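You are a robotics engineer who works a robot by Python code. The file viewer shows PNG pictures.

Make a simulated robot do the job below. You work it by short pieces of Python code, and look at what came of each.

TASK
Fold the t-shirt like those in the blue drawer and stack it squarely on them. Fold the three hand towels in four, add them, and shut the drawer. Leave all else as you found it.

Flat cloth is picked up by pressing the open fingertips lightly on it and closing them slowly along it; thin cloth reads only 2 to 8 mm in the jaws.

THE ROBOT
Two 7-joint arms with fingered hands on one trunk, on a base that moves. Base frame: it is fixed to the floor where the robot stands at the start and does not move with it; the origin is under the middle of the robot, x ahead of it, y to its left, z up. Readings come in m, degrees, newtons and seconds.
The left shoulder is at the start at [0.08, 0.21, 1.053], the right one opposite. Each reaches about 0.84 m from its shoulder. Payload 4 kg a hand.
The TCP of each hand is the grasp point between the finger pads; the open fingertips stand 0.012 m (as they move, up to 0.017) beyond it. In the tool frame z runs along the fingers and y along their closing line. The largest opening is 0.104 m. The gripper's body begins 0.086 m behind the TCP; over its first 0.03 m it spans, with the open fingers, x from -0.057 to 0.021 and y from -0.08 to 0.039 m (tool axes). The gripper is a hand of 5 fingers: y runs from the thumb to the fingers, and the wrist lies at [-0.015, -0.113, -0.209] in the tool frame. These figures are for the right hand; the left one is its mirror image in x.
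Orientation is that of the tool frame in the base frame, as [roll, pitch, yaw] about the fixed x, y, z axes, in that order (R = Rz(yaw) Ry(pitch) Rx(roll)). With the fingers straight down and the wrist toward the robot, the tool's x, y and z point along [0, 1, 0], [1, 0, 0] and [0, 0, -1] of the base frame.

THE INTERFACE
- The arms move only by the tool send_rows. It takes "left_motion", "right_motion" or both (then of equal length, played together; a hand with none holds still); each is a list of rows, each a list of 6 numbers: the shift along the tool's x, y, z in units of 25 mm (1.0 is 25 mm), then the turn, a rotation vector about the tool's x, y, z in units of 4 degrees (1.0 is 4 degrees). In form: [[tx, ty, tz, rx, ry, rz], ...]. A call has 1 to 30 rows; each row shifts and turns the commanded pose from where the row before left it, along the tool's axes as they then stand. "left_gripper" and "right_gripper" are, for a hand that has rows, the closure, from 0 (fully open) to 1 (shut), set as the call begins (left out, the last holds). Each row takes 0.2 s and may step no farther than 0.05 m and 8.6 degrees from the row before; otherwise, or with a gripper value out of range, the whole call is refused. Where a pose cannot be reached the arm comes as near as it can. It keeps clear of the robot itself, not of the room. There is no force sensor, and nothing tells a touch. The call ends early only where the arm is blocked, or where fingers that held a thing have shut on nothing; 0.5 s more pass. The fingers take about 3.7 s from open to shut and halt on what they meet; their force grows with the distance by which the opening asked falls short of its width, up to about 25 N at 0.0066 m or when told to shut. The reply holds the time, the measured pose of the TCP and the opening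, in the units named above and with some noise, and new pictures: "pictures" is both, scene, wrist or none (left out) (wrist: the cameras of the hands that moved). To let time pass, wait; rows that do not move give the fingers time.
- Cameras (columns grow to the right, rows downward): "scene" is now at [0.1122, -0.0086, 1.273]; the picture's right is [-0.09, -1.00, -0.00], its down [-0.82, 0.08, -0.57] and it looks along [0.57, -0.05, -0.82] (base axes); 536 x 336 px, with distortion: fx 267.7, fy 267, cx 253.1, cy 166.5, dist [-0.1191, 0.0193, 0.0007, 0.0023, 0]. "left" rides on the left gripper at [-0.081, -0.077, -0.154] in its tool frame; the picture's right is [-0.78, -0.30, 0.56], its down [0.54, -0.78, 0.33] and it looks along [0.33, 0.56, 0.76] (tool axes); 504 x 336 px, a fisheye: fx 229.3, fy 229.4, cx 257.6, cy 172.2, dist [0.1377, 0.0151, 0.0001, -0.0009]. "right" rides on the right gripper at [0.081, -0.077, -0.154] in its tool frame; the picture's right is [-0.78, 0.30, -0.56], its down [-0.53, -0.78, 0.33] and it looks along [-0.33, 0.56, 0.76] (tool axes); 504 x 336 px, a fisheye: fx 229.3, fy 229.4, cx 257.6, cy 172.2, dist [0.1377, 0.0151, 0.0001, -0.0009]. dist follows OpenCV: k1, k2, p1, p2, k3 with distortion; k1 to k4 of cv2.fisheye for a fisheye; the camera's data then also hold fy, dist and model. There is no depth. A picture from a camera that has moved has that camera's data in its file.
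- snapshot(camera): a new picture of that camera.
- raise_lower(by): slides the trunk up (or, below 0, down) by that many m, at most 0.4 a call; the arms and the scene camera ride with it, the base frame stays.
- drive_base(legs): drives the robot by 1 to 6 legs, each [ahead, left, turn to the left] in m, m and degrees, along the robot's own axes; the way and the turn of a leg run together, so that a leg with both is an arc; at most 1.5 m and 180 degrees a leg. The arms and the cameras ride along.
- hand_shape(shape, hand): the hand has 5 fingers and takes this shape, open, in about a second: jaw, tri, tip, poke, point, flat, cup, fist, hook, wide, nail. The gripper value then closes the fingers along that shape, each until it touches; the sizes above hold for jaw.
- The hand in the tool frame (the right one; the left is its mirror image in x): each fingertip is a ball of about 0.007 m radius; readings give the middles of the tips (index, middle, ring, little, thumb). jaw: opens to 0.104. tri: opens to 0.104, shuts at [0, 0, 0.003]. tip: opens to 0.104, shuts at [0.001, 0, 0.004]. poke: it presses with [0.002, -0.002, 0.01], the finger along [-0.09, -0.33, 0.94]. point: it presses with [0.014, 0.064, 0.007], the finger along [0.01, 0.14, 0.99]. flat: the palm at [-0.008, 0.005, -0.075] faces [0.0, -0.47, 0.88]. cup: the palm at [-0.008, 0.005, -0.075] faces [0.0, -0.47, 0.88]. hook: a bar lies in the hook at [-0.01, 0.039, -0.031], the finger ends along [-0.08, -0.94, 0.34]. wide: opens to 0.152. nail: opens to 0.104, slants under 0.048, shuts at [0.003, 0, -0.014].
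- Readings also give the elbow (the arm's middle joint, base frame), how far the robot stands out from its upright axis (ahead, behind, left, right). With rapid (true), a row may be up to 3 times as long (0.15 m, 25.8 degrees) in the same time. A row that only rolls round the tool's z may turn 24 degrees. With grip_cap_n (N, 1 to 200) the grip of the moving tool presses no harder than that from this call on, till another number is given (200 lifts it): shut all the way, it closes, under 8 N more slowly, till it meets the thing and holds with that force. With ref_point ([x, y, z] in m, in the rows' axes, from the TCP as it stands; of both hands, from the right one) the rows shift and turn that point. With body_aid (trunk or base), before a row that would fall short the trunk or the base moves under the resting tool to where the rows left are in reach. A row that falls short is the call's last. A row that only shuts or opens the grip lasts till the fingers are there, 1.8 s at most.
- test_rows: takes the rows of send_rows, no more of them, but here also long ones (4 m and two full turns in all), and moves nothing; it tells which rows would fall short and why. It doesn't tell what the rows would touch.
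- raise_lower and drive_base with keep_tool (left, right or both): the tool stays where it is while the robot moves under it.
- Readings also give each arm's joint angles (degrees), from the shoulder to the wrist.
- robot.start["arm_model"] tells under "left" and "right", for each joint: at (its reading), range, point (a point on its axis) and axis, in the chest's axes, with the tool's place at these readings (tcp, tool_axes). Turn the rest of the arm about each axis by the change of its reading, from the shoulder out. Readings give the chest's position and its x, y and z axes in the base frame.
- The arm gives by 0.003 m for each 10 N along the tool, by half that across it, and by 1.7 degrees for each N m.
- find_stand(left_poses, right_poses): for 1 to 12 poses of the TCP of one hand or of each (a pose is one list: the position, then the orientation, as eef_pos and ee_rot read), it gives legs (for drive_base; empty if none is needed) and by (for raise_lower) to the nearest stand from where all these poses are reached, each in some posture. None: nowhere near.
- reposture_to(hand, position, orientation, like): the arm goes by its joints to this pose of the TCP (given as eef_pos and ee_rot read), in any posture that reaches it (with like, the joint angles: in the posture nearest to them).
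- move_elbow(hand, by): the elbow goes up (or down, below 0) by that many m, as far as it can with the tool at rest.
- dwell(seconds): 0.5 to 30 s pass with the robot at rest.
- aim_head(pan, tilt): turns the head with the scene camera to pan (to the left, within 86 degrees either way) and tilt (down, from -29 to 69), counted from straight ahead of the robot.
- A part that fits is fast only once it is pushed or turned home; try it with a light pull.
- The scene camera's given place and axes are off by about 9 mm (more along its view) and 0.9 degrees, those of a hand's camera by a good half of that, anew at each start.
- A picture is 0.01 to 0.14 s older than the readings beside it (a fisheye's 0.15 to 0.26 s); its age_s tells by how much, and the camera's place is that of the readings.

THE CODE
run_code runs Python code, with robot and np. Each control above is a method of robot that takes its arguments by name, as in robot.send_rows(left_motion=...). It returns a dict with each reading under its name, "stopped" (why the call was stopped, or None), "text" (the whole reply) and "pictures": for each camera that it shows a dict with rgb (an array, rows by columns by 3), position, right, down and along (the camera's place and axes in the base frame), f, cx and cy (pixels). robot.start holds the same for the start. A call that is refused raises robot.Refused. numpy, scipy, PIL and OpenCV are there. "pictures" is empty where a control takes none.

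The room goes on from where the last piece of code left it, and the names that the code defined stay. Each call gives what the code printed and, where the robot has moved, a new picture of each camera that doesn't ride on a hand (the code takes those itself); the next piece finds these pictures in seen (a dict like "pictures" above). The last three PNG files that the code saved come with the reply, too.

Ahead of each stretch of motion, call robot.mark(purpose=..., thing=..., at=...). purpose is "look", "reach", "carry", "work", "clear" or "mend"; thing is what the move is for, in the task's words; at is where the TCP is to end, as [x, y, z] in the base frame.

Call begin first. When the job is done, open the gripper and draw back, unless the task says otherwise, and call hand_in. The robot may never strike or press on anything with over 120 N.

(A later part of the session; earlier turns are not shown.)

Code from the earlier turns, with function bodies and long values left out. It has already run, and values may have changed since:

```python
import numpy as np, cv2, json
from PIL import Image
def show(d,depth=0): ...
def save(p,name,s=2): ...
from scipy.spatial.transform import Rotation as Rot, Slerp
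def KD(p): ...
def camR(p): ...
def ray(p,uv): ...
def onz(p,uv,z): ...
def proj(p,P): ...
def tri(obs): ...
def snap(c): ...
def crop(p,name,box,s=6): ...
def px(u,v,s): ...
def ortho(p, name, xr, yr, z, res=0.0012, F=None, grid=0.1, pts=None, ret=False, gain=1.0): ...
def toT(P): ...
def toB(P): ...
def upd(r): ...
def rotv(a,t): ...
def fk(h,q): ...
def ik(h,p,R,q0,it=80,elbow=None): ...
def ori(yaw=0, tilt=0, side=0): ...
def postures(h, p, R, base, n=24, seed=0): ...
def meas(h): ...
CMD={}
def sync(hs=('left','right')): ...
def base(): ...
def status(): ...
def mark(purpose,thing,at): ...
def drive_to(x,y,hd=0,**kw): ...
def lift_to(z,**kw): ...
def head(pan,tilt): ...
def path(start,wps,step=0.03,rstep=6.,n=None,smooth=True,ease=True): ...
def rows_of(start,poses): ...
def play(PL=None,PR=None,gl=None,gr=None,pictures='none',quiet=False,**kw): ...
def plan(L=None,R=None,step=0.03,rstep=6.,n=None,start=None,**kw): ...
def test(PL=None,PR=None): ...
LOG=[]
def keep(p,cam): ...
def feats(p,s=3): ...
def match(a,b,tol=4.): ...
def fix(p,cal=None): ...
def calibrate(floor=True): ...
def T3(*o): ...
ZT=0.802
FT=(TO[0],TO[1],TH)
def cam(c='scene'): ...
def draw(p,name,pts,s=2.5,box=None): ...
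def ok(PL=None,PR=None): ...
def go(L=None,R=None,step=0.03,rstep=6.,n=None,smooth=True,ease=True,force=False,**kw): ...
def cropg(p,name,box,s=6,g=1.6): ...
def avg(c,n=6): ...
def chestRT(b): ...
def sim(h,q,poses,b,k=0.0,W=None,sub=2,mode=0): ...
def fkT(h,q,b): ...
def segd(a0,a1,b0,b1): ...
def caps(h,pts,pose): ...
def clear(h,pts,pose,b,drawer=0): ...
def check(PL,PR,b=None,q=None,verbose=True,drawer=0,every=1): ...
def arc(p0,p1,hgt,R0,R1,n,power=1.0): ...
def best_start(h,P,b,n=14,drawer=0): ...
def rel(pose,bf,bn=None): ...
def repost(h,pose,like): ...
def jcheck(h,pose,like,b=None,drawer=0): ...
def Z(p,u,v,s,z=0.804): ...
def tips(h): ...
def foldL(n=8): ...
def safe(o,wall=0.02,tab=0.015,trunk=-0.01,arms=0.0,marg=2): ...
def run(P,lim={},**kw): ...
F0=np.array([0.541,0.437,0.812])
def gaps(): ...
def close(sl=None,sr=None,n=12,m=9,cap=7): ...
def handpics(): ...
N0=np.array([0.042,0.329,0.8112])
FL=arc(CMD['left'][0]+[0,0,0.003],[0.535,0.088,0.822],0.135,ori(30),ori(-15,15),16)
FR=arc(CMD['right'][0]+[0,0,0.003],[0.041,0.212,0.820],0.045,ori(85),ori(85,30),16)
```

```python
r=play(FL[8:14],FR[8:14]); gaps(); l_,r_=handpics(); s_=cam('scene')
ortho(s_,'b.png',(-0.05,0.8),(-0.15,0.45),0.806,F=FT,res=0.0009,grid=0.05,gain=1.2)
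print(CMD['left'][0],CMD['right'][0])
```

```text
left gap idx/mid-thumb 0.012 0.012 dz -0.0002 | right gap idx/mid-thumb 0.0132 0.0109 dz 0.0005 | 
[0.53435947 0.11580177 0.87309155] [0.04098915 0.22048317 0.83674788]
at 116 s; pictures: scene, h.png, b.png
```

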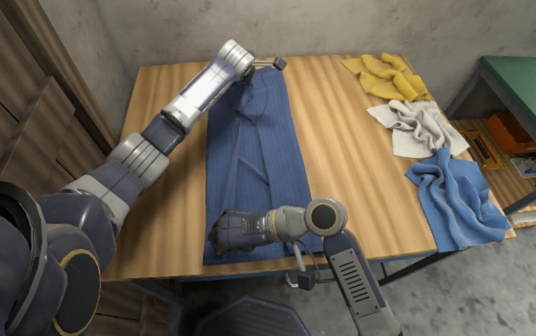

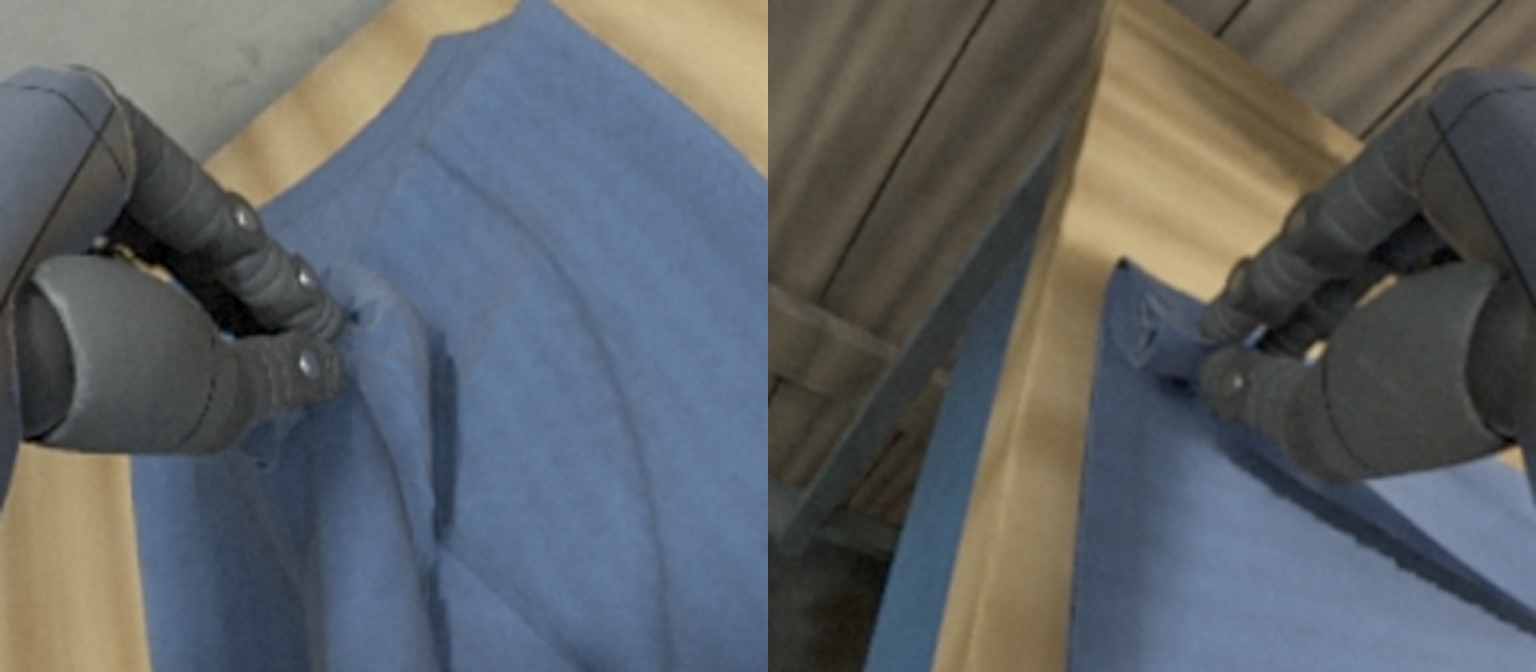

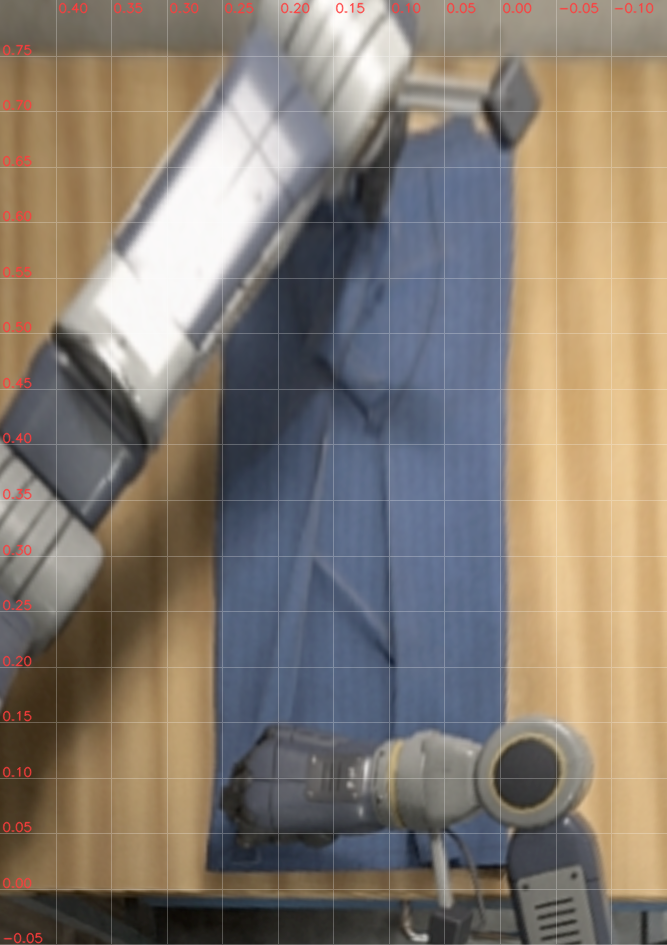

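```python
r=go(L=[([0.535,0.106,0.826],ori(-12,14))],R=[([0.041,0.214,0.824],ori(85,30))],n=4)
mark('clear','t-shirt left side',[0.45,0.15,0.92])
pl,Rl=CMD['left']; pr,Rr=CMD['right']
r=play(path(CMD['left'],[(pl+[0,0,0.004],None)],n=6),path(CMD['right'],[(pr+[0,0,0.008],None)],n=6),gl=0.62,gr=0.66,grip_cap_n=200)
P=plan(L=[(pl+[0,0,0.05],None),([0.42,0.30,0.93],ori(-10,0))],R=[(pr+[0,-0.012,0.05],ori(85,22)),([0.10,-0.03,0.93],ori(50,0))],step=0.035)
r=run(P); status()
s_=cam('scene'); save(s_,'a.png',2.5); save(cam('left'),'c.png',2)
ortho(s_,'b.png',(-0.05,0.8),(-0.15,0.45),0.806,F=FT,res=0.0009,grid=0.05,gain=1.2)
```

```text
left {'err': 0.0, 'wall': 0.056, 'tab': 0.079, 'trunk': 0.243, 'marg': 31, 'dq': 7, 'q': [47, 47, -43, 87, 26, -84, 14], 'elb': [0.09, 0.456, 0.975]}
right {'err': 0.0, 'wall': 0.327, 'tab': 0.069, 'trunk': 0.057, 'marg': 8, 'dq': 10, 'q': [23, 26, -32, 114, 48, -107, -35], 'elb': [-0.161, -0.131, 0.914]}
arms 0.1
t 122.9 base [ -0.238   0.181 -20.5     1.19 ] stands [0.64, 0.27, 0.44, 0.32]
left [0.42   0.3002 0.9304] z [ 0.  0. -1.] y [ 0.98 -0.18  0.  ] w 0.0402 err [-0.      0.0002  0.0004] q [48, 47, -45, 89, 26, -84, 14] elb [0.09 0.46 0.98]
right [ 0.1    -0.0292  0.9305] z [-0.  0. -1.] y [ 0.64  0.77 -0.  ] w 0.0365 err [-0.      0.0008  0.0005] q [24, 27, -33, 114, 49, -107, -34] elb [-0.16 -0.13  0.92]
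at 123 s; pictures: scene, a.png, c.png, b.png
```

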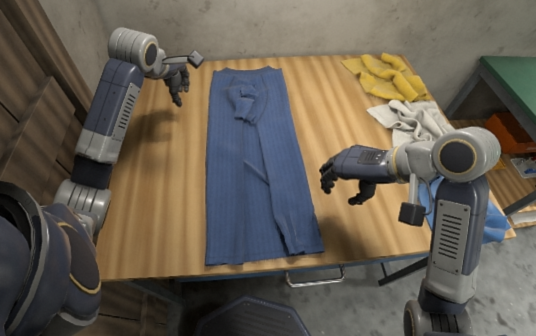

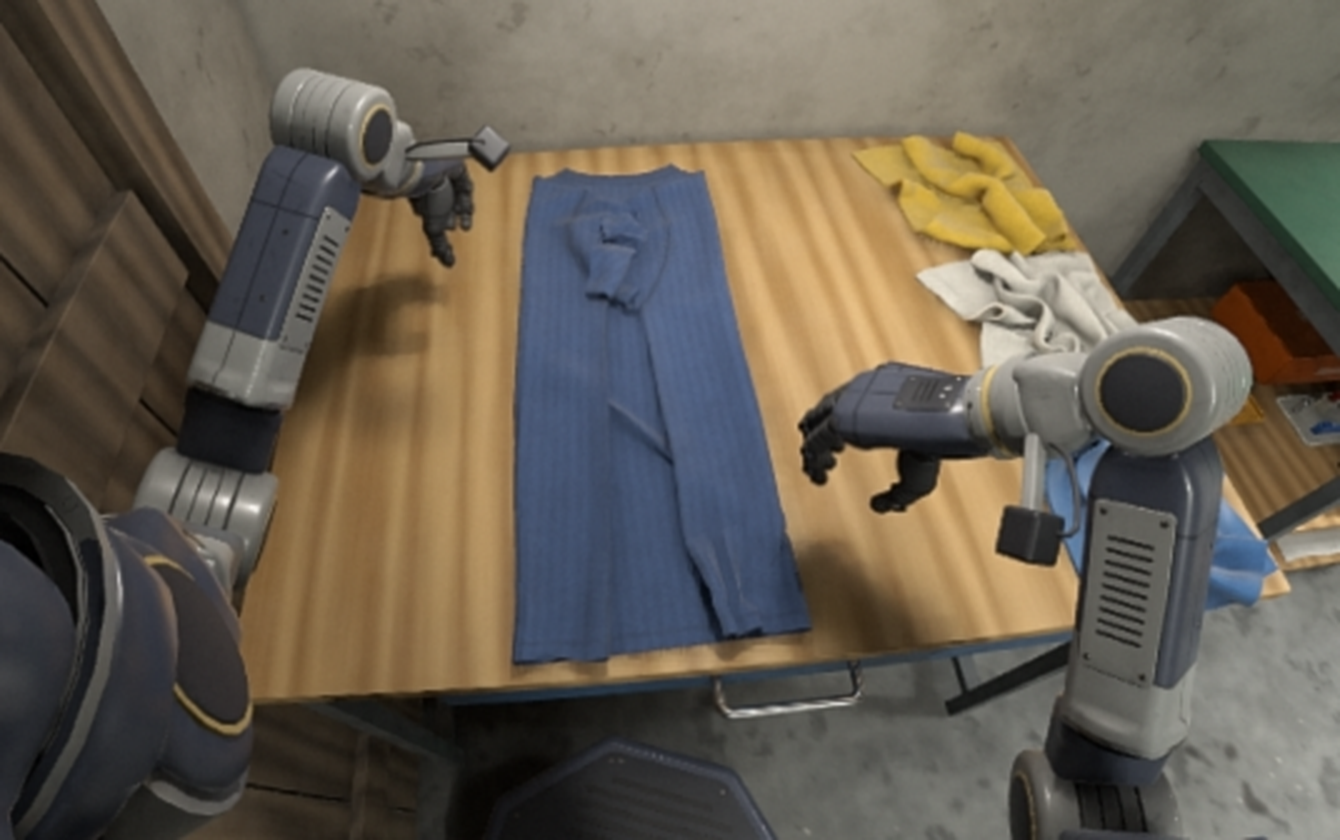

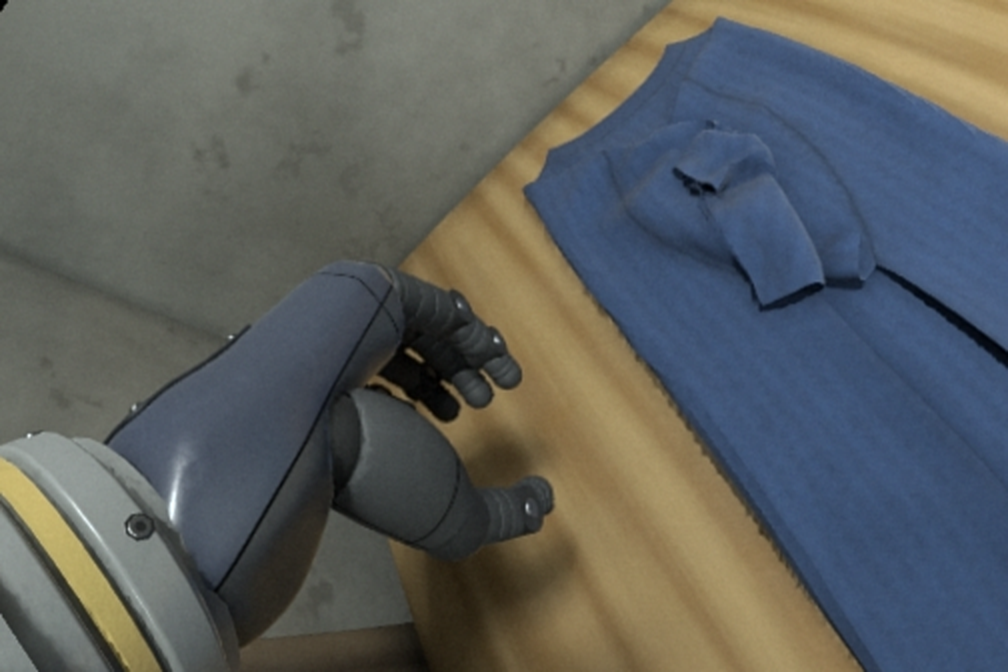

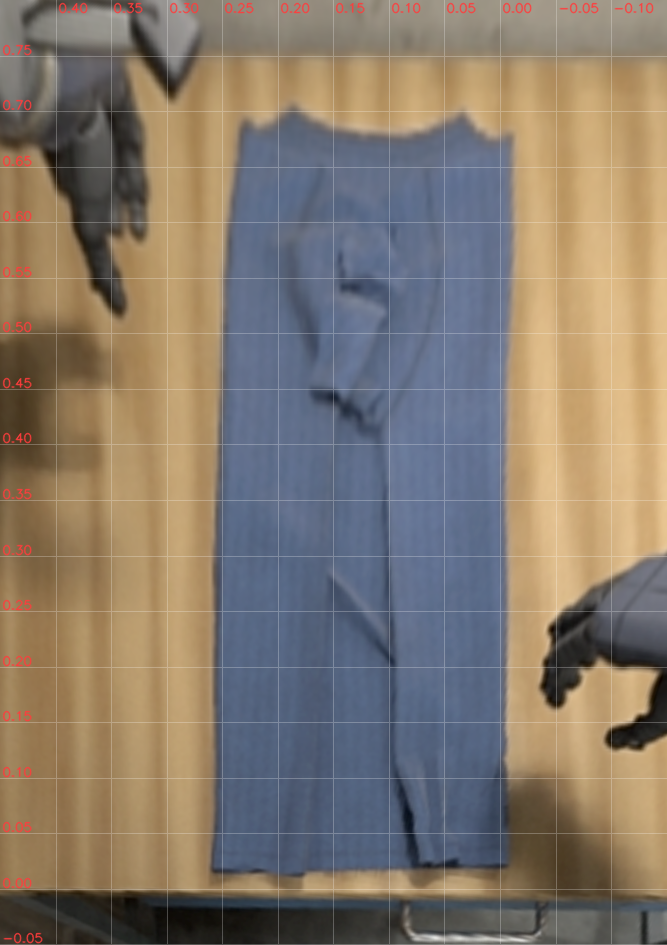

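```python
for i,p in enumerate(LOG): print(i,p['cam'],p['st']['time_s'],end=' ; ')
print()
def find(camn,t): return fix([p for p in LOG if p['cam']==camn and abs(p['st']['time_s']-t)<0.6][0])
ra=find('right',94.2); la=find('left',61.3)
def toRobot(P,p):
    x,y,hd=p['st']['robot x, y, heading']; return (np.array(P)-[x,y,0])@Rot.from_euler('z',hd,degrees=True).as_matrix()
X,e=tri([(ra,px(40,526,2)),(la,px(876,394,2))]); print('led',toRobot(X,ra).round(3),e); zb=X[2]
for n,p,uv in [('plate FL',ra,(79,321)),('plate FR',ra,(61,449)),('col FL',ra,(67,326)),('col FR',ra,(52,438)),('plate FR l',la,(919,438)),('plate BR l',la,(968,378)),('col FR l',la,(931,435)),('front',ra,(293,400))]:
    print(n,toRobot(onz(p,px(*uv,2),zb),p).round(3))
cropg(ra,'a.png',(0,60,200,330),4,1.8); cropg(la,'b.png',(380,120,504,330),4,1.8)
```

```text
0 scene 0.0 ; 1 left 0.0 ; 2 right 0.0 ; 3 scene 0.0 ; 4 scene 0.0 ; 5 scene 9.4 ; 6 left 9.4 ; 7 right 9.4 ; 8 right 12.3 ; 9 scene 12.3 ; 10 right 16.0 ; 11 scene 18.3 ; 12 scene 19.2 ; 13 left 19.2 ; 14 scene 21.2 ; 15 left 21.2 ; 16 scene 21.2 ; 17 left 21.2 ; 18 scene 24.5 ; 19 left 24.5 ; 20 scene 26.6 ; 21 scene 29.6 ; 22 scene 31.6 ; 23 right 42.6 ; 24 right 43.5 ; 25 left 43.5 ; 26 right 48.2 ; 27 left 48.2 ; 28 scene 48.2 ; 29 scene 61.3 ; 30 left 61.3 ; 31 right 61.3 ; 32 left 67.3 ; 33 right 67.3 ; 34 left 68.3 ; 35 right 68.3 ; 36 left 70.6 ; 37 right 70.6 ; 38 scene 73.0 ; 39 left 73.0 ; 40 right 73.0 ; 41 right 75.2 ; 42 right 79.3 ; 43 scene 81.4 ; 44 right 81.4 ; 45 scene 84.5 ; 46 right 84.5 ; 47 scene 89.4 ; 48 right 89.4 ; 49 scene 94.2 ; 50 right 94.2 ; 51 left 94.2 ; 52 scene 99.2 ; 53 left 106.2 ; 54 right 106.2 ; 55 left 110.2 ; 56 right 110.2 ; 57 left 111.0 ; 58 right 111.0 ; 59 left 113.1 ; 60 right 113.1 ; 61 scene 113.1 ;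 62 left 116.3 ; 63 right 116.3 ; 64 scene 116.3 ; 65 scene 122.9 ; 66 left 122.9 ; 
led [-0.093 -0.183  0.219] [[0.3, -0.1], [0.0, -0.2]]
plate FL [-0.076  0.103  0.219]
plate FR [-0.075 -0.083  0.219]
col FL [-0.091  0.093  0.219]
col FR [-0.088 -0.068  0.219]
plate FR l [-0.076 -0.086  0.219]
plate BR l [-0.205 -0.083  0.219]
col FR l [-0.091 -0.075  0.219]
front [ 0.246 -0.003  0.219]
at 123 s; pictures: a.png, b.png
```

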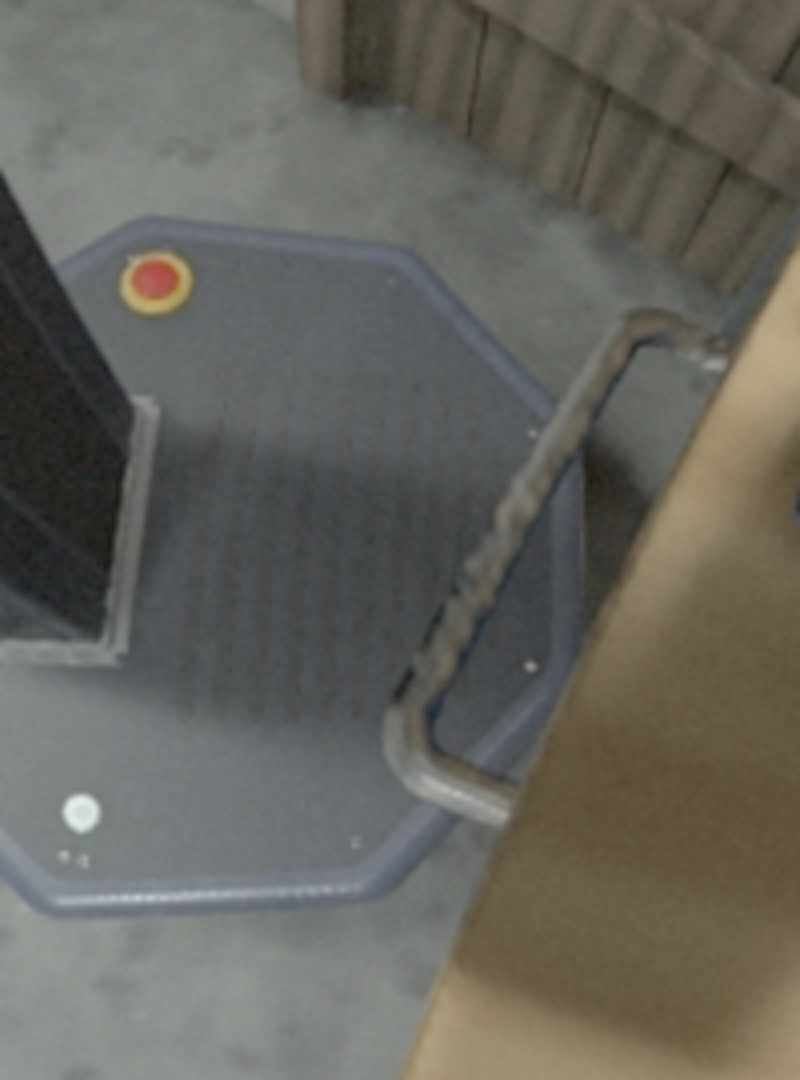

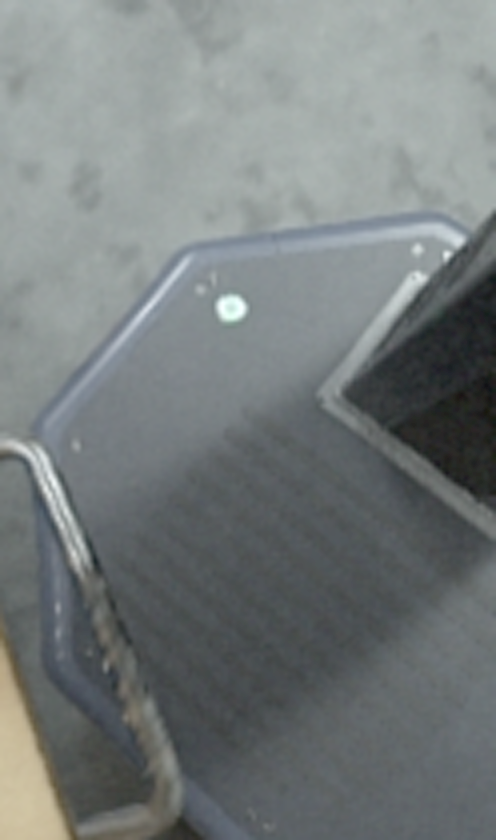

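```python
def clear(h,pts,pose,b,drawer=0):
    C=caps(h,pts,pose); wall=min(0.57-max(c[0][1],c[1][1])-c[2] for c in C); wall=min(wall,min(0.77-max(c[0][0],c[1][0])-c[2] for c in C))
    tab=1
    for c in C[:3]+C[4:]:
        for t in (0,.5,1):
            P=c[0]+(c[1]-c[0])*t; tab=min(tab,np.linalg.norm([max(-P[0],0),max(abs(P[1])-0.52,0),max(P[2]-ZT,0.66-P[2],0)])-c[2])
            if drawer: tab=min(tab,np.linalg.norm([max(-drawer-P[0],P[0]+drawer-0.02,0),max(abs(P[1])-0.35,0),max(P[2]-0.77,0.66-P[2],0)])-c[2])
    Rb,c0=chestRT(b); W=lambda x,y,z:c0+Rb@np.array([x,y,z])
    tr=min(min(segd(c[0],c[1],W(-0.15,0,-0.9),W(-0.15,0,0.2))-c[2]-0.095,segd(c[0],c[1],W(-0.02,-0.08,0.0),W(-0.02,0.08,0.0))-c[2]-0.14) for c in C[1:])
    return wall,tab,tr,C
B3=(-0.085,0.11,0,1.16)
GL=np.array([0.645,0.200,0.8125]); GR=np.array([0.645,0.020,0.8125])
pL=rel((GL+[0,0,0.05],ori(-5)),B3); pR=rel((GR+[0,0,0.05],ori(5)),B3)
P=plan(L=[pL],R=[pR],step=0.04,rstep=8); o=check(*P); q={h:o[h]['q'] for h in('left','right')}
st={'left':(GL+[0,0,0.05],ori(-5)),'right':(GR+[0,0,0.05],ori(5))}
P1=plan(L=[(GL,None),([0.56,0.2,0.93],ori(-8,5)),([0.45,0.205,1.02],ori(-10,12))],R=[(GR,None),([0.56,0.02,0.93],ori(8,5)),([0.45,0.025,1.02],ori(10,12))],start=st)
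o=check(*P1,B3,q); q={h:o[h]['q'] for h in('left','right')}
B4=(-0.305,0.11,0,1.16); st={h:(P[-1][0]-[0.22,0,0],P[-1][1]) for h,P in zip(('left','right'),P1)}
P2=plan(L=[([0.14,0.215,0.92],ori(-15,35)),([0.085,0.22,0.83],ori(-15,45))],R=[([0.14,0.035,0.92],ori(15,35)),([0.085,0.04,0.83],ori(15,45))],start=st)
o=check(*P2,B4,q)
```

```text
left {'err': 0.0, 'wall': 0.058, 'tab': 0.119, 'trunk': 0.231, 'marg': 32, 'dq': 9, 'q': [3, 67, -46, 37, 30, -60, 20], 'elb': [0.172, 0.285, 1.063]}
right {'err': 0.0, 'wall': 0.308, 'tab': 0.12, 'trunk': 0.181, 'marg': 11, 'dq': 13, 'q': [-1, 64, -28, 37, 16, -62, 14], 'elb': [0.006, -0.137, 1.044]}
arms -0.016
left {'err': 0.0, 'wall': 0.071, 'tab': 0.052, 'trunk': 0.204, 'marg': 19, 'dq': 10, 'q': [23, 56, -48, 108, 25, -96, 32], 'elb': [0.208, 0.43, 0.982]}
right {'err': 0.0, 'wall': 0.071, 'tab': 0.052, 'trunk': 0.192, 'marg': 14, 'dq': 10, 'q': [9, 48, -30, 108, 13, -101, 21], 'elb': [0.2, -0.143, 0.947]}
arms -0.016
left {'err': 0.0, 'wall': 0.074, 'tab': 0.029, 'trunk': -0.01, 'marg': 17, 'dq': 38, 'q': [5, -39, -8, 117, 99, -12, -107], 'elb': [-0.429, 0.306, 0.938]}
right {'err': 0.0, 'wall': 0.461, 'tab': 0.029, 'trunk': 0.049, 'marg': 17, 'dq': 16, 'q': [-2, -36, -15, 115, 12, 2, -21], 'elb': [-0.42, -0.112, 0.93]}
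arms 0.014
at 123 s; pictures: none, as the robot has not moved
```

```python
GL=np.array([0.645,0.205,0.8125]); GR=np.array([0.642,0.018,0.8125]); YI=20
pL=rel((GL+[0,0,0.05],ori(-YI)),B3); pR=rel((GR+[0,0,0.05],ori(YI)),B3)
P=plan(L=[pL],R=[pR],step=0.04,rstep=8); o=check(*P); q={h:o[h]['q'] for h in('left','right')}; good=safe(o)
st={'left':(GL+[0,0,0.05],ori(-YI)),'right':(GR+[0,0,0.05],ori(YI))}
P1=plan(L=[(GL,None),([0.58,0.205,0.91],ori(-YI,5)),([0.50,0.21,1.0],ori(-YI,12))],R=[(GR,None),([0.58,0.018,0.91],ori(YI,5)),([0.50,0.023,1.0],ori(YI,12))],start=st)
o=check(*P1,B3,q); q={h:o[h]['q'] for h in('left','right')}; good&=safe(o)
B4=(-0.385,0.11,0,1.16); st={h:(Q[-1][0]-[0.30,0,0],Q[-1][1]) for h,Q in zip(('left','right'),P1)}
P2=plan(L=[([0.125,0.22,0.91],ori(-YI,35)),([0.085,0.22,0.83],ori(-YI,45))],R=[([0.125,0.035,0.91],ori(YI,35)),([0.085,0.035,0.83],ori(YI,45))],start=st)
o=check(*P2,B4,q); good&=safe(o); print(good)
if good:
    mark('reach','t-shirt shoulders',[0.645,0.11,0.8125])
    run(P,gl=0.65,gr=0.65); drive_to(*B3[:3]); lift_to(B3[3]); S=head(0,50); status()
    l_=cam('left'); r_=cam('right')
    ortho(l_,'a.png',(0.55,0.76),(-0.05,0.3),0.805,F=FT,res=0.0004,grid=0.05,gain=1.3,pts=[GL,GR])
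    ortho(r_,'b.png',(0.55,0.76),(-0.05,0.3),0.805,F=FT,res=0.0004,grid=0.05,gain=1.3,pts=[GL,GR])
```

```text
left {'err': 0.0, 'wall': 0.057, 'tab': 0.12, 'trunk': 0.235, 'marg': 32, 'dq': 10, 'q': [6, 68, -45, 34, 42, -57, -3], 'elb': [0.176, 0.294, 1.066]}
right {'err': 0.0, 'wall': 0.307, 'tab': 0.122, 'trunk': 0.181, 'marg': 11, 'dq': 13, 'q': [1, 65, -27, 36, 29, -60, -7], 'elb': [0.002, -0.149, 1.047]}
arms 0.039
left {'err': 0.0, 'wall': 0.068, 'tab': 0.052, 'trunk': 0.231, 'marg': 27, 'dq': 12, 'q': [26, 56, -46, 96, 34, -83, 17], 'elb': [0.204, 0.438, 0.981]}
right {'err': 0.0, 'wall': 0.071, 'tab': 0.052, 'trunk': 0.219, 'marg': 27, 'dq': 11, 'q': [12, 49, -29, 96, 23, -88, 8], 'elb': [0.201, -0.154, 0.951]}
arms 0.039
left {'err': 0.0, 'wall': 0.072, 'tab': 0.029, 'trunk': 0.023, 'marg': 30, 'dq': 27, 'q': [47, -25, -32, 108, 68, -36, -84], 'elb': [-0.412, 0.225, 0.895]}
right {'err': 0.0, 'wall': 0.484, 'tab': 0.029, 'trunk': 0.08, 'marg': 30, 'dq': 19, 'q': [5, -19, -13, 107, 57, -15, -62], 'elb': [-0.422, -0.094, 0.883]}
arms 0.064
True
left {'err': 0.0, 'wall': 0.057, 'tab': 0.12, 'trunk': 0.235, 'marg': 32, 'dq': 10, 'q': [6, 68, -45, 34, 42, -57, -3], 'elb': [0.176, 0.294, 1.066]}
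right {'err': 0.0, 'wall': 0.307, 'tab': 0.122, 'trunk': 0.181, 'marg': 11, 'dq': 13, 'q': [1, 65, -27, 36, 29, -60, -7], 'elb': [0.002, -0.149, 1.047]}
arms 0.039
t 130.5 base [-0.083  0.109 -0.3    1.16 ] stands [0.8, 0.27, 0.33, 0.29]
left [0.6465 0.2051 0.8634] z [ 0. -0. -1.] y [ 0.94 -0.34  0.  ] w 0.0367 err [ 0.0002 -0.     -0.0008] q [7, 67, -43, 38, 40, -58, -2] elb [0.26 0.36 1.03]
right [0.6439 0.0187 0.863 ] z [ 0.  0. -1.] y [0.94 0.35 0.  ] w 0.037 err [ 0.0001  0.0001 -0.0009] q [1, 64, -24, 37, 27, -61, -7] elb [ 0.25 -0.11  1.01]
at 131 s; pictures: scene, a.png, b.png
```

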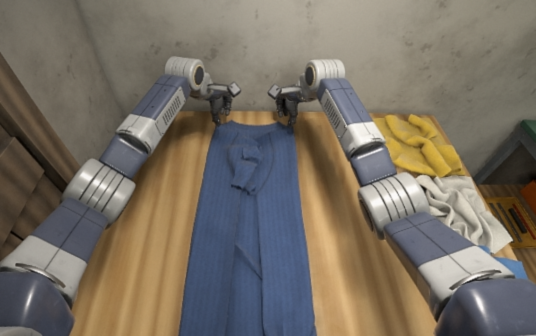

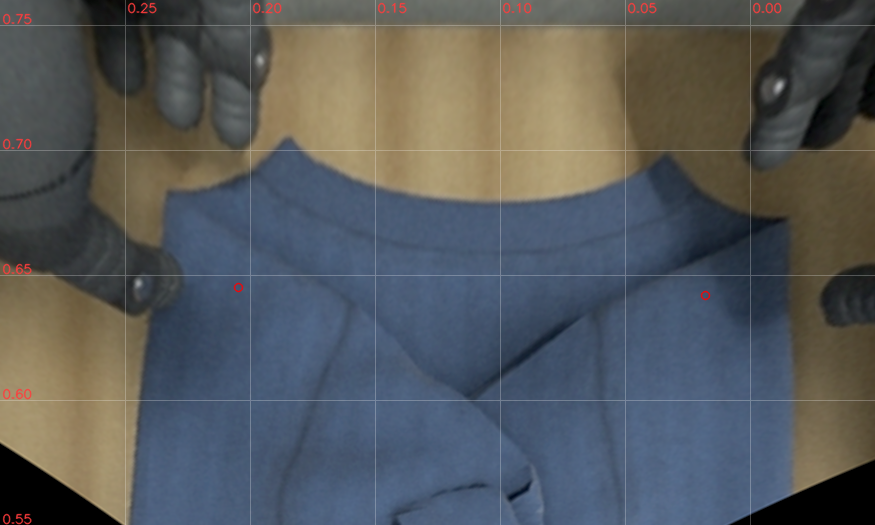

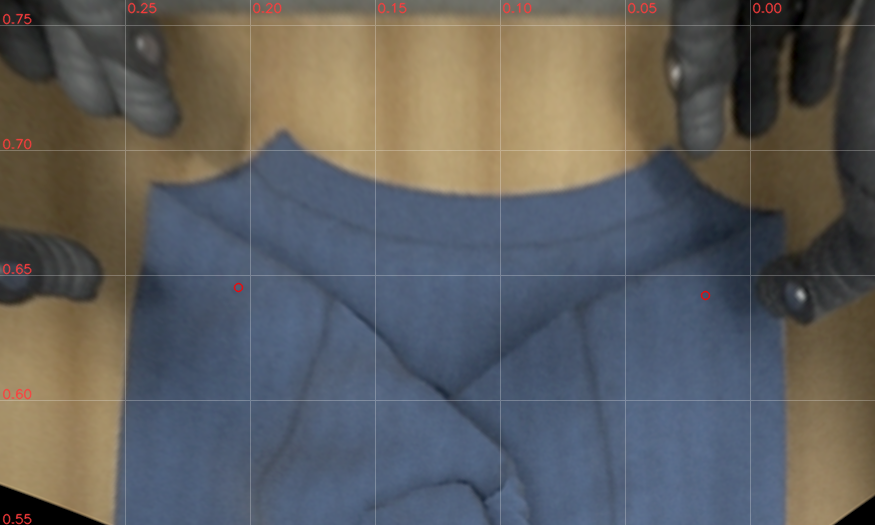

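```python
GL=np.array([0.654,0.218,0.8113]); GR=np.array([0.644,0.005,0.8117])
P=plan(L=[(GL+[0,0,0.008],None),(GL,None)],R=[(GR+[0,0,0.008],None),(GR,None)],n=5); run(P); gaps()
mark('work','t-shirt cross fold',[0.085,0.127,0.83])
r=close(-0.014,-0.014,n=11,m=8); gaps()
P=plan(L=[(CMD['left'][0]+[-0.008,0,0.035],None)],R=[(CMD['right'][0]+[-0.008,0,0.035],None)],n=2); run(P,gl=1,gr=1,grip_cap_n=18); gaps()
l_,r_=handpics()
```

```text
left {'err': 0.0, 'wall': 0.059, 'tab': 0.049, 'trunk': 0.231, 'marg': 24, 'dq': 4, 'q': [4, 66, -42, 26, 43, -49, -9], 'elb': [0.262, 0.35, 1.025]}
right {'err': 0.0, 'wall': 0.069, 'tab': 0.05, 'trunk': 0.221, 'marg': 28, 'dq': 2, 'q': [1, 62, -24, 30, 28, -53, -12], 'elb': [0.249, -0.113, 1.002]}
arms 0.047
left gap idx/mid-thumb 0.0505 0.0508 dz 0.0011 | right gap idx/mid-thumb 0.0509 0.051 dz 0.0037 | 
left gap idx/mid-thumb 0.019 0.0159 dz 0.0021 | right gap idx/mid-thumb 0.0154 0.0169 dz 0.0043 | 
left {'err': 0.0, 'wall': 0.076, 'tab': 0.067, 'trunk': 0.235, 'marg': 36, 'dq': 4, 'q': [10, 63, -43, 41, 39, -58, -3], 'elb': [0.251, 0.375, 1.011]}
right {'err': 0.0, 'wall': 0.086, 'tab': 0.067, 'trunk': 0.222, 'marg': 39, 'dq': 3, 'q': [4, 58, -24, 45, 26, -63, -8], 'elb': [0.237, -0.126, 0.987]}
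arms 0.077
left gap idx/mid-thumb 0.0158 0.0148 dz -0.0002 | right gap idx/mid-thumb 0.015 0.016 dz -0.0011 |
at 136 s; pictures: scene, h.png
```

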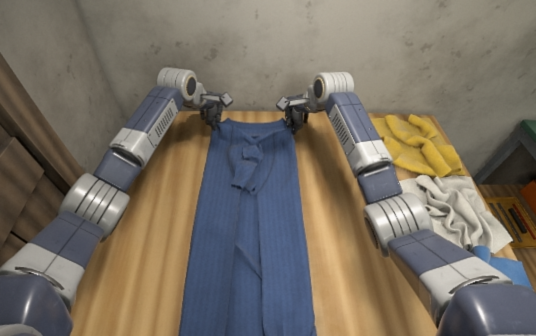

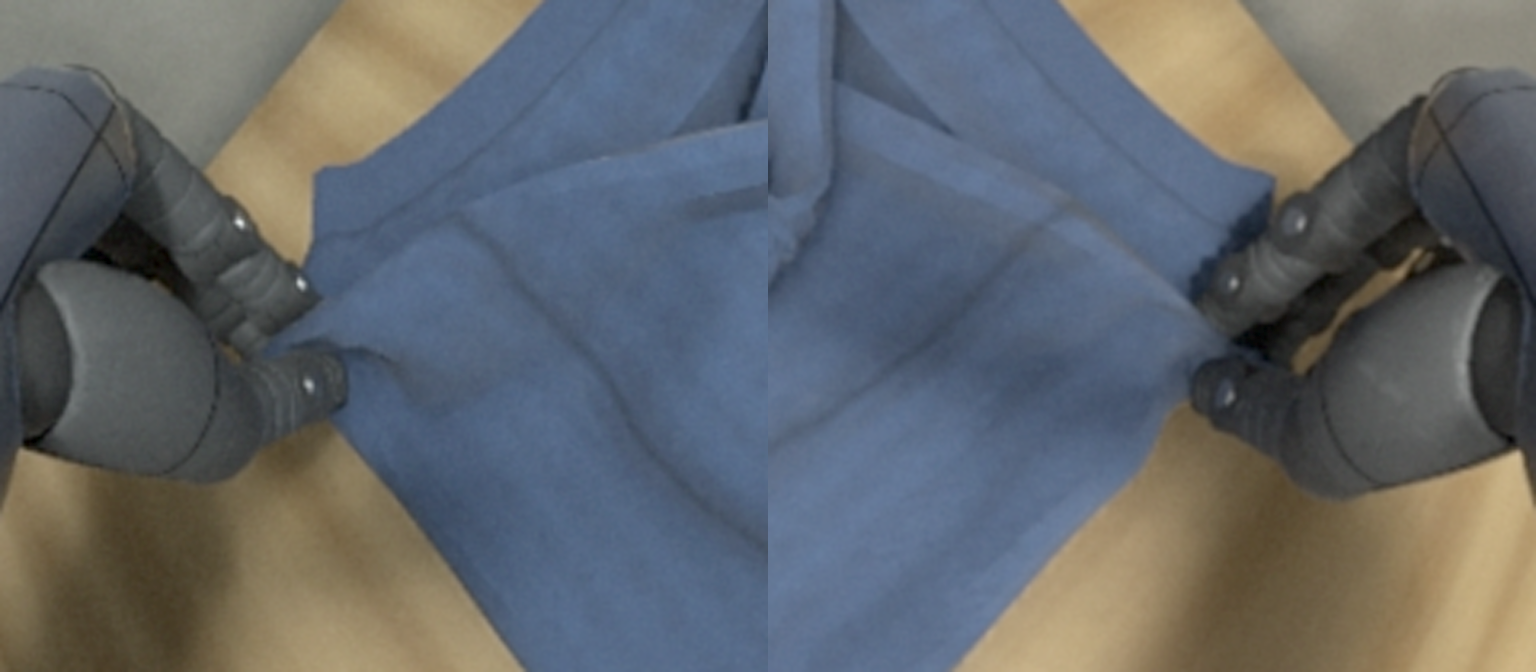

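```python
P=plan(L=[([0.575,0.225,0.92],ori(-YI,5)),([0.50,0.23,1.0],ori(-YI,12))],R=[([0.57,0.002,0.92],ori(YI,5)),([0.497,0.006,1.0],ori(YI,12))]); run(P)
r=drive_to(-0.385,0.12,0); S=head(0,58); status(); gaps()
s_=cam('scene'); save(s_,'a.png',2.5); l_,r_=handpics()
```

```text
left {'err': 0.0, 'wall': 0.076, 'tab': 0.096, 'trunk': 0.234, 'marg': 31, 'dq': 10, 'q': [27, 54, -42, 97, 34, -84, 12], 'elb': [0.197, 0.436, 0.97]}
right {'err': 0.0, 'wall': 0.099, 'tab': 0.084, 'trunk': 0.216, 'marg': 25, 'dq': 9, 'q': [11, 47, -24, 97, 22, -90, 4], 'elb': [0.196, -0.151, 0.944]}
arms 0.078
t 141.5 base [-0.388  0.12   0.1    1.16 ] stands [0.62, 0.27, 0.4, 0.32]
left [0.1994 0.2432 0.999 ] z [ 0.2  -0.07 -0.98] y [ 0.92 -0.33  0.21] w 0.0 err [-0.0001 -0.0001  0.0002] q [28, 54, -43, 98, 34, -84, 14] elb [-0.1   0.45  0.97]
right [0.1973 0.0202 0.9985] z [ 0.19  0.07 -0.98] y [0.92 0.34 0.2 ] w 0.0 err [-0.0001  0.0001  0.0002] q [12, 47, -24, 98, 22, -90, 4] elb [-0.1  -0.14  0.94]
left gap idx/mid-thumb 0.0165 0.0148 dz 0.0002 | right gap idx/mid-thumb 0.0158 0.016 dz 0.0002 |
at 141 s; pictures: scene, a.png, h.png
```

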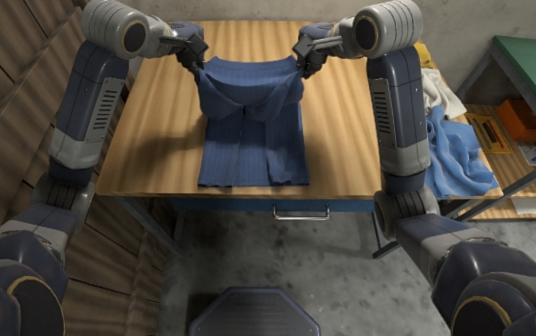

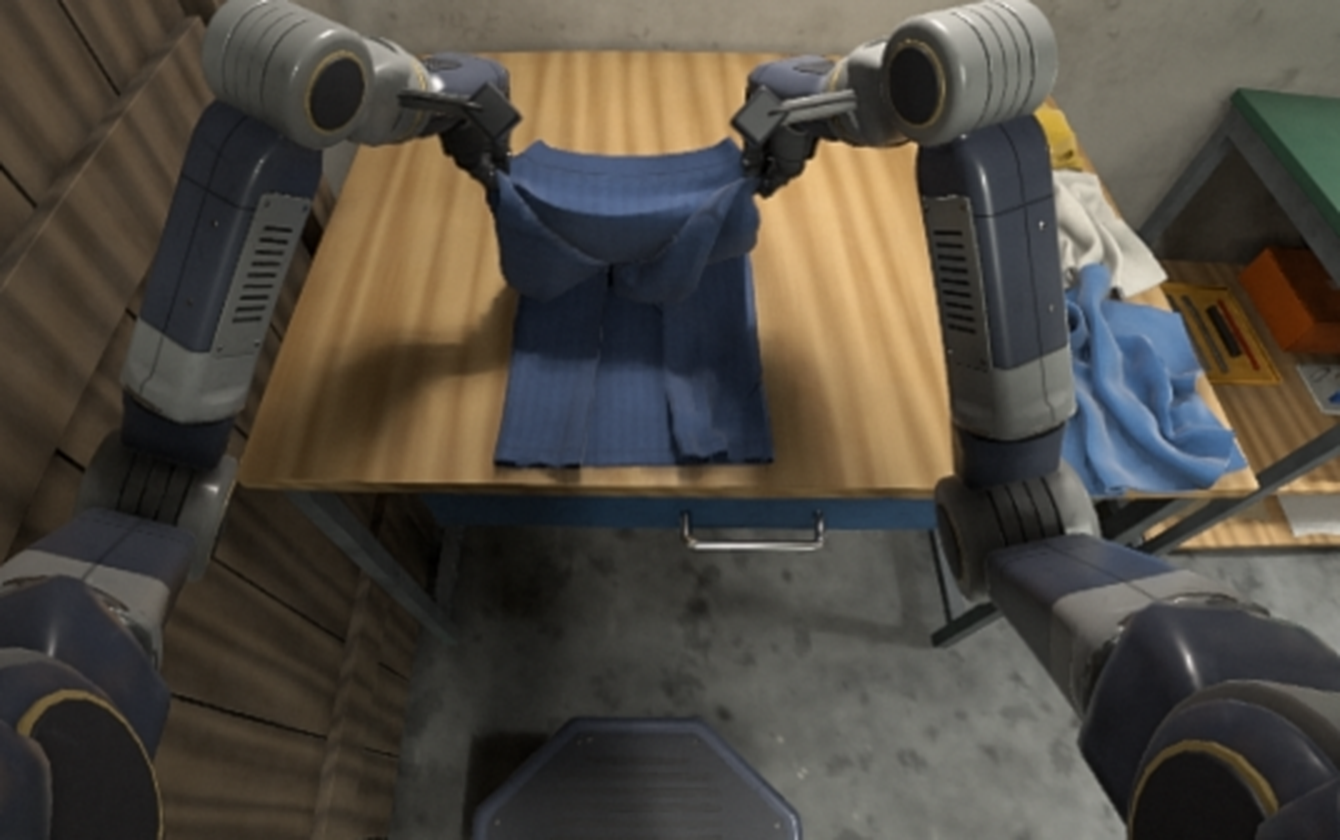

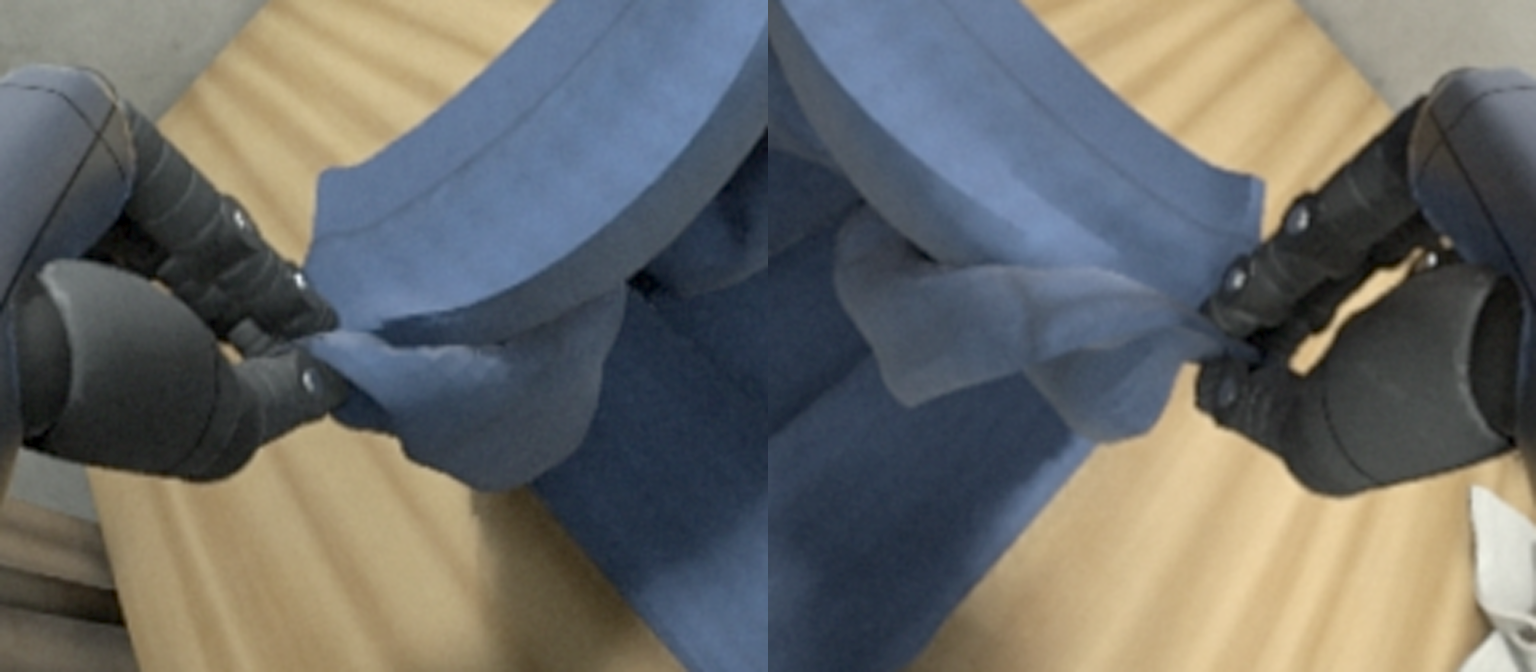

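```python
P=plan(L=[([0.13,0.243,0.925],ori(-YI,35)),([0.098,0.243,0.845],ori(-YI,55))],R=[([0.128,0.016,0.925],ori(YI,35)),([0.096,0.014,0.845],ori(YI,55))],step=0.022,rstep=5)
run(P); status(); gaps()
s_=cam('scene'); save(s_,'a.png',2.5); l_,r_=handpics()
ortho(s_,'b.png',(-0.08,0.5),(-0.15,0.45),0.81,F=FT,res=0.0007,grid=0.05,gain=1.2)
```

```text
left {'err': 0.0, 'wall': 0.06, 'tab': 0.03, 'trunk': 0.034, 'marg': 30, 'dq': 22, 'q': [50, -23, -32, 102, 90, -40, -103], 'elb': [-0.401, 0.236, 0.89]}
right {'err': 0.0, 'wall': 0.489, 'tab': 0.03, 'trunk': 0.069, 'marg': 28, 'dq': 32, 'q': [17, -19, -14, 102, 103, -25, -108], 'elb': [-0.421, -0.06, 0.883]}
arms 0.1
t 144.7 base [-0.388  0.12   0.1    1.16 ] stands [0.5, 0.27, 0.3, 0.29]
left [0.0972 0.2426 0.8452] z [ 0.77 -0.28 -0.57] y [ 0.54 -0.19  0.82] w 0.0 err [-0.0008 -0.0004  0.0002] q [51, -24, -32, 103, 90, -41, -104] elb [-0.4   0.23  0.89]
right [0.0966 0.0146 0.8462] z [ 0.77  0.28 -0.57] y [0.54 0.2  0.82] w 0.0 err [0.0006 0.0006 0.0012] q [18, -20, -14, 103, 102, -26, -108] elb [-0.42 -0.05  0.88]
left gap idx/mid-thumb 0.0147 0.013 dz 0.0002 | right gap idx/mid-thumb 0.0156 0.0151 dz 0.0012 |
at 146 s; pictures: scene, a.png, h.png, b.png
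```

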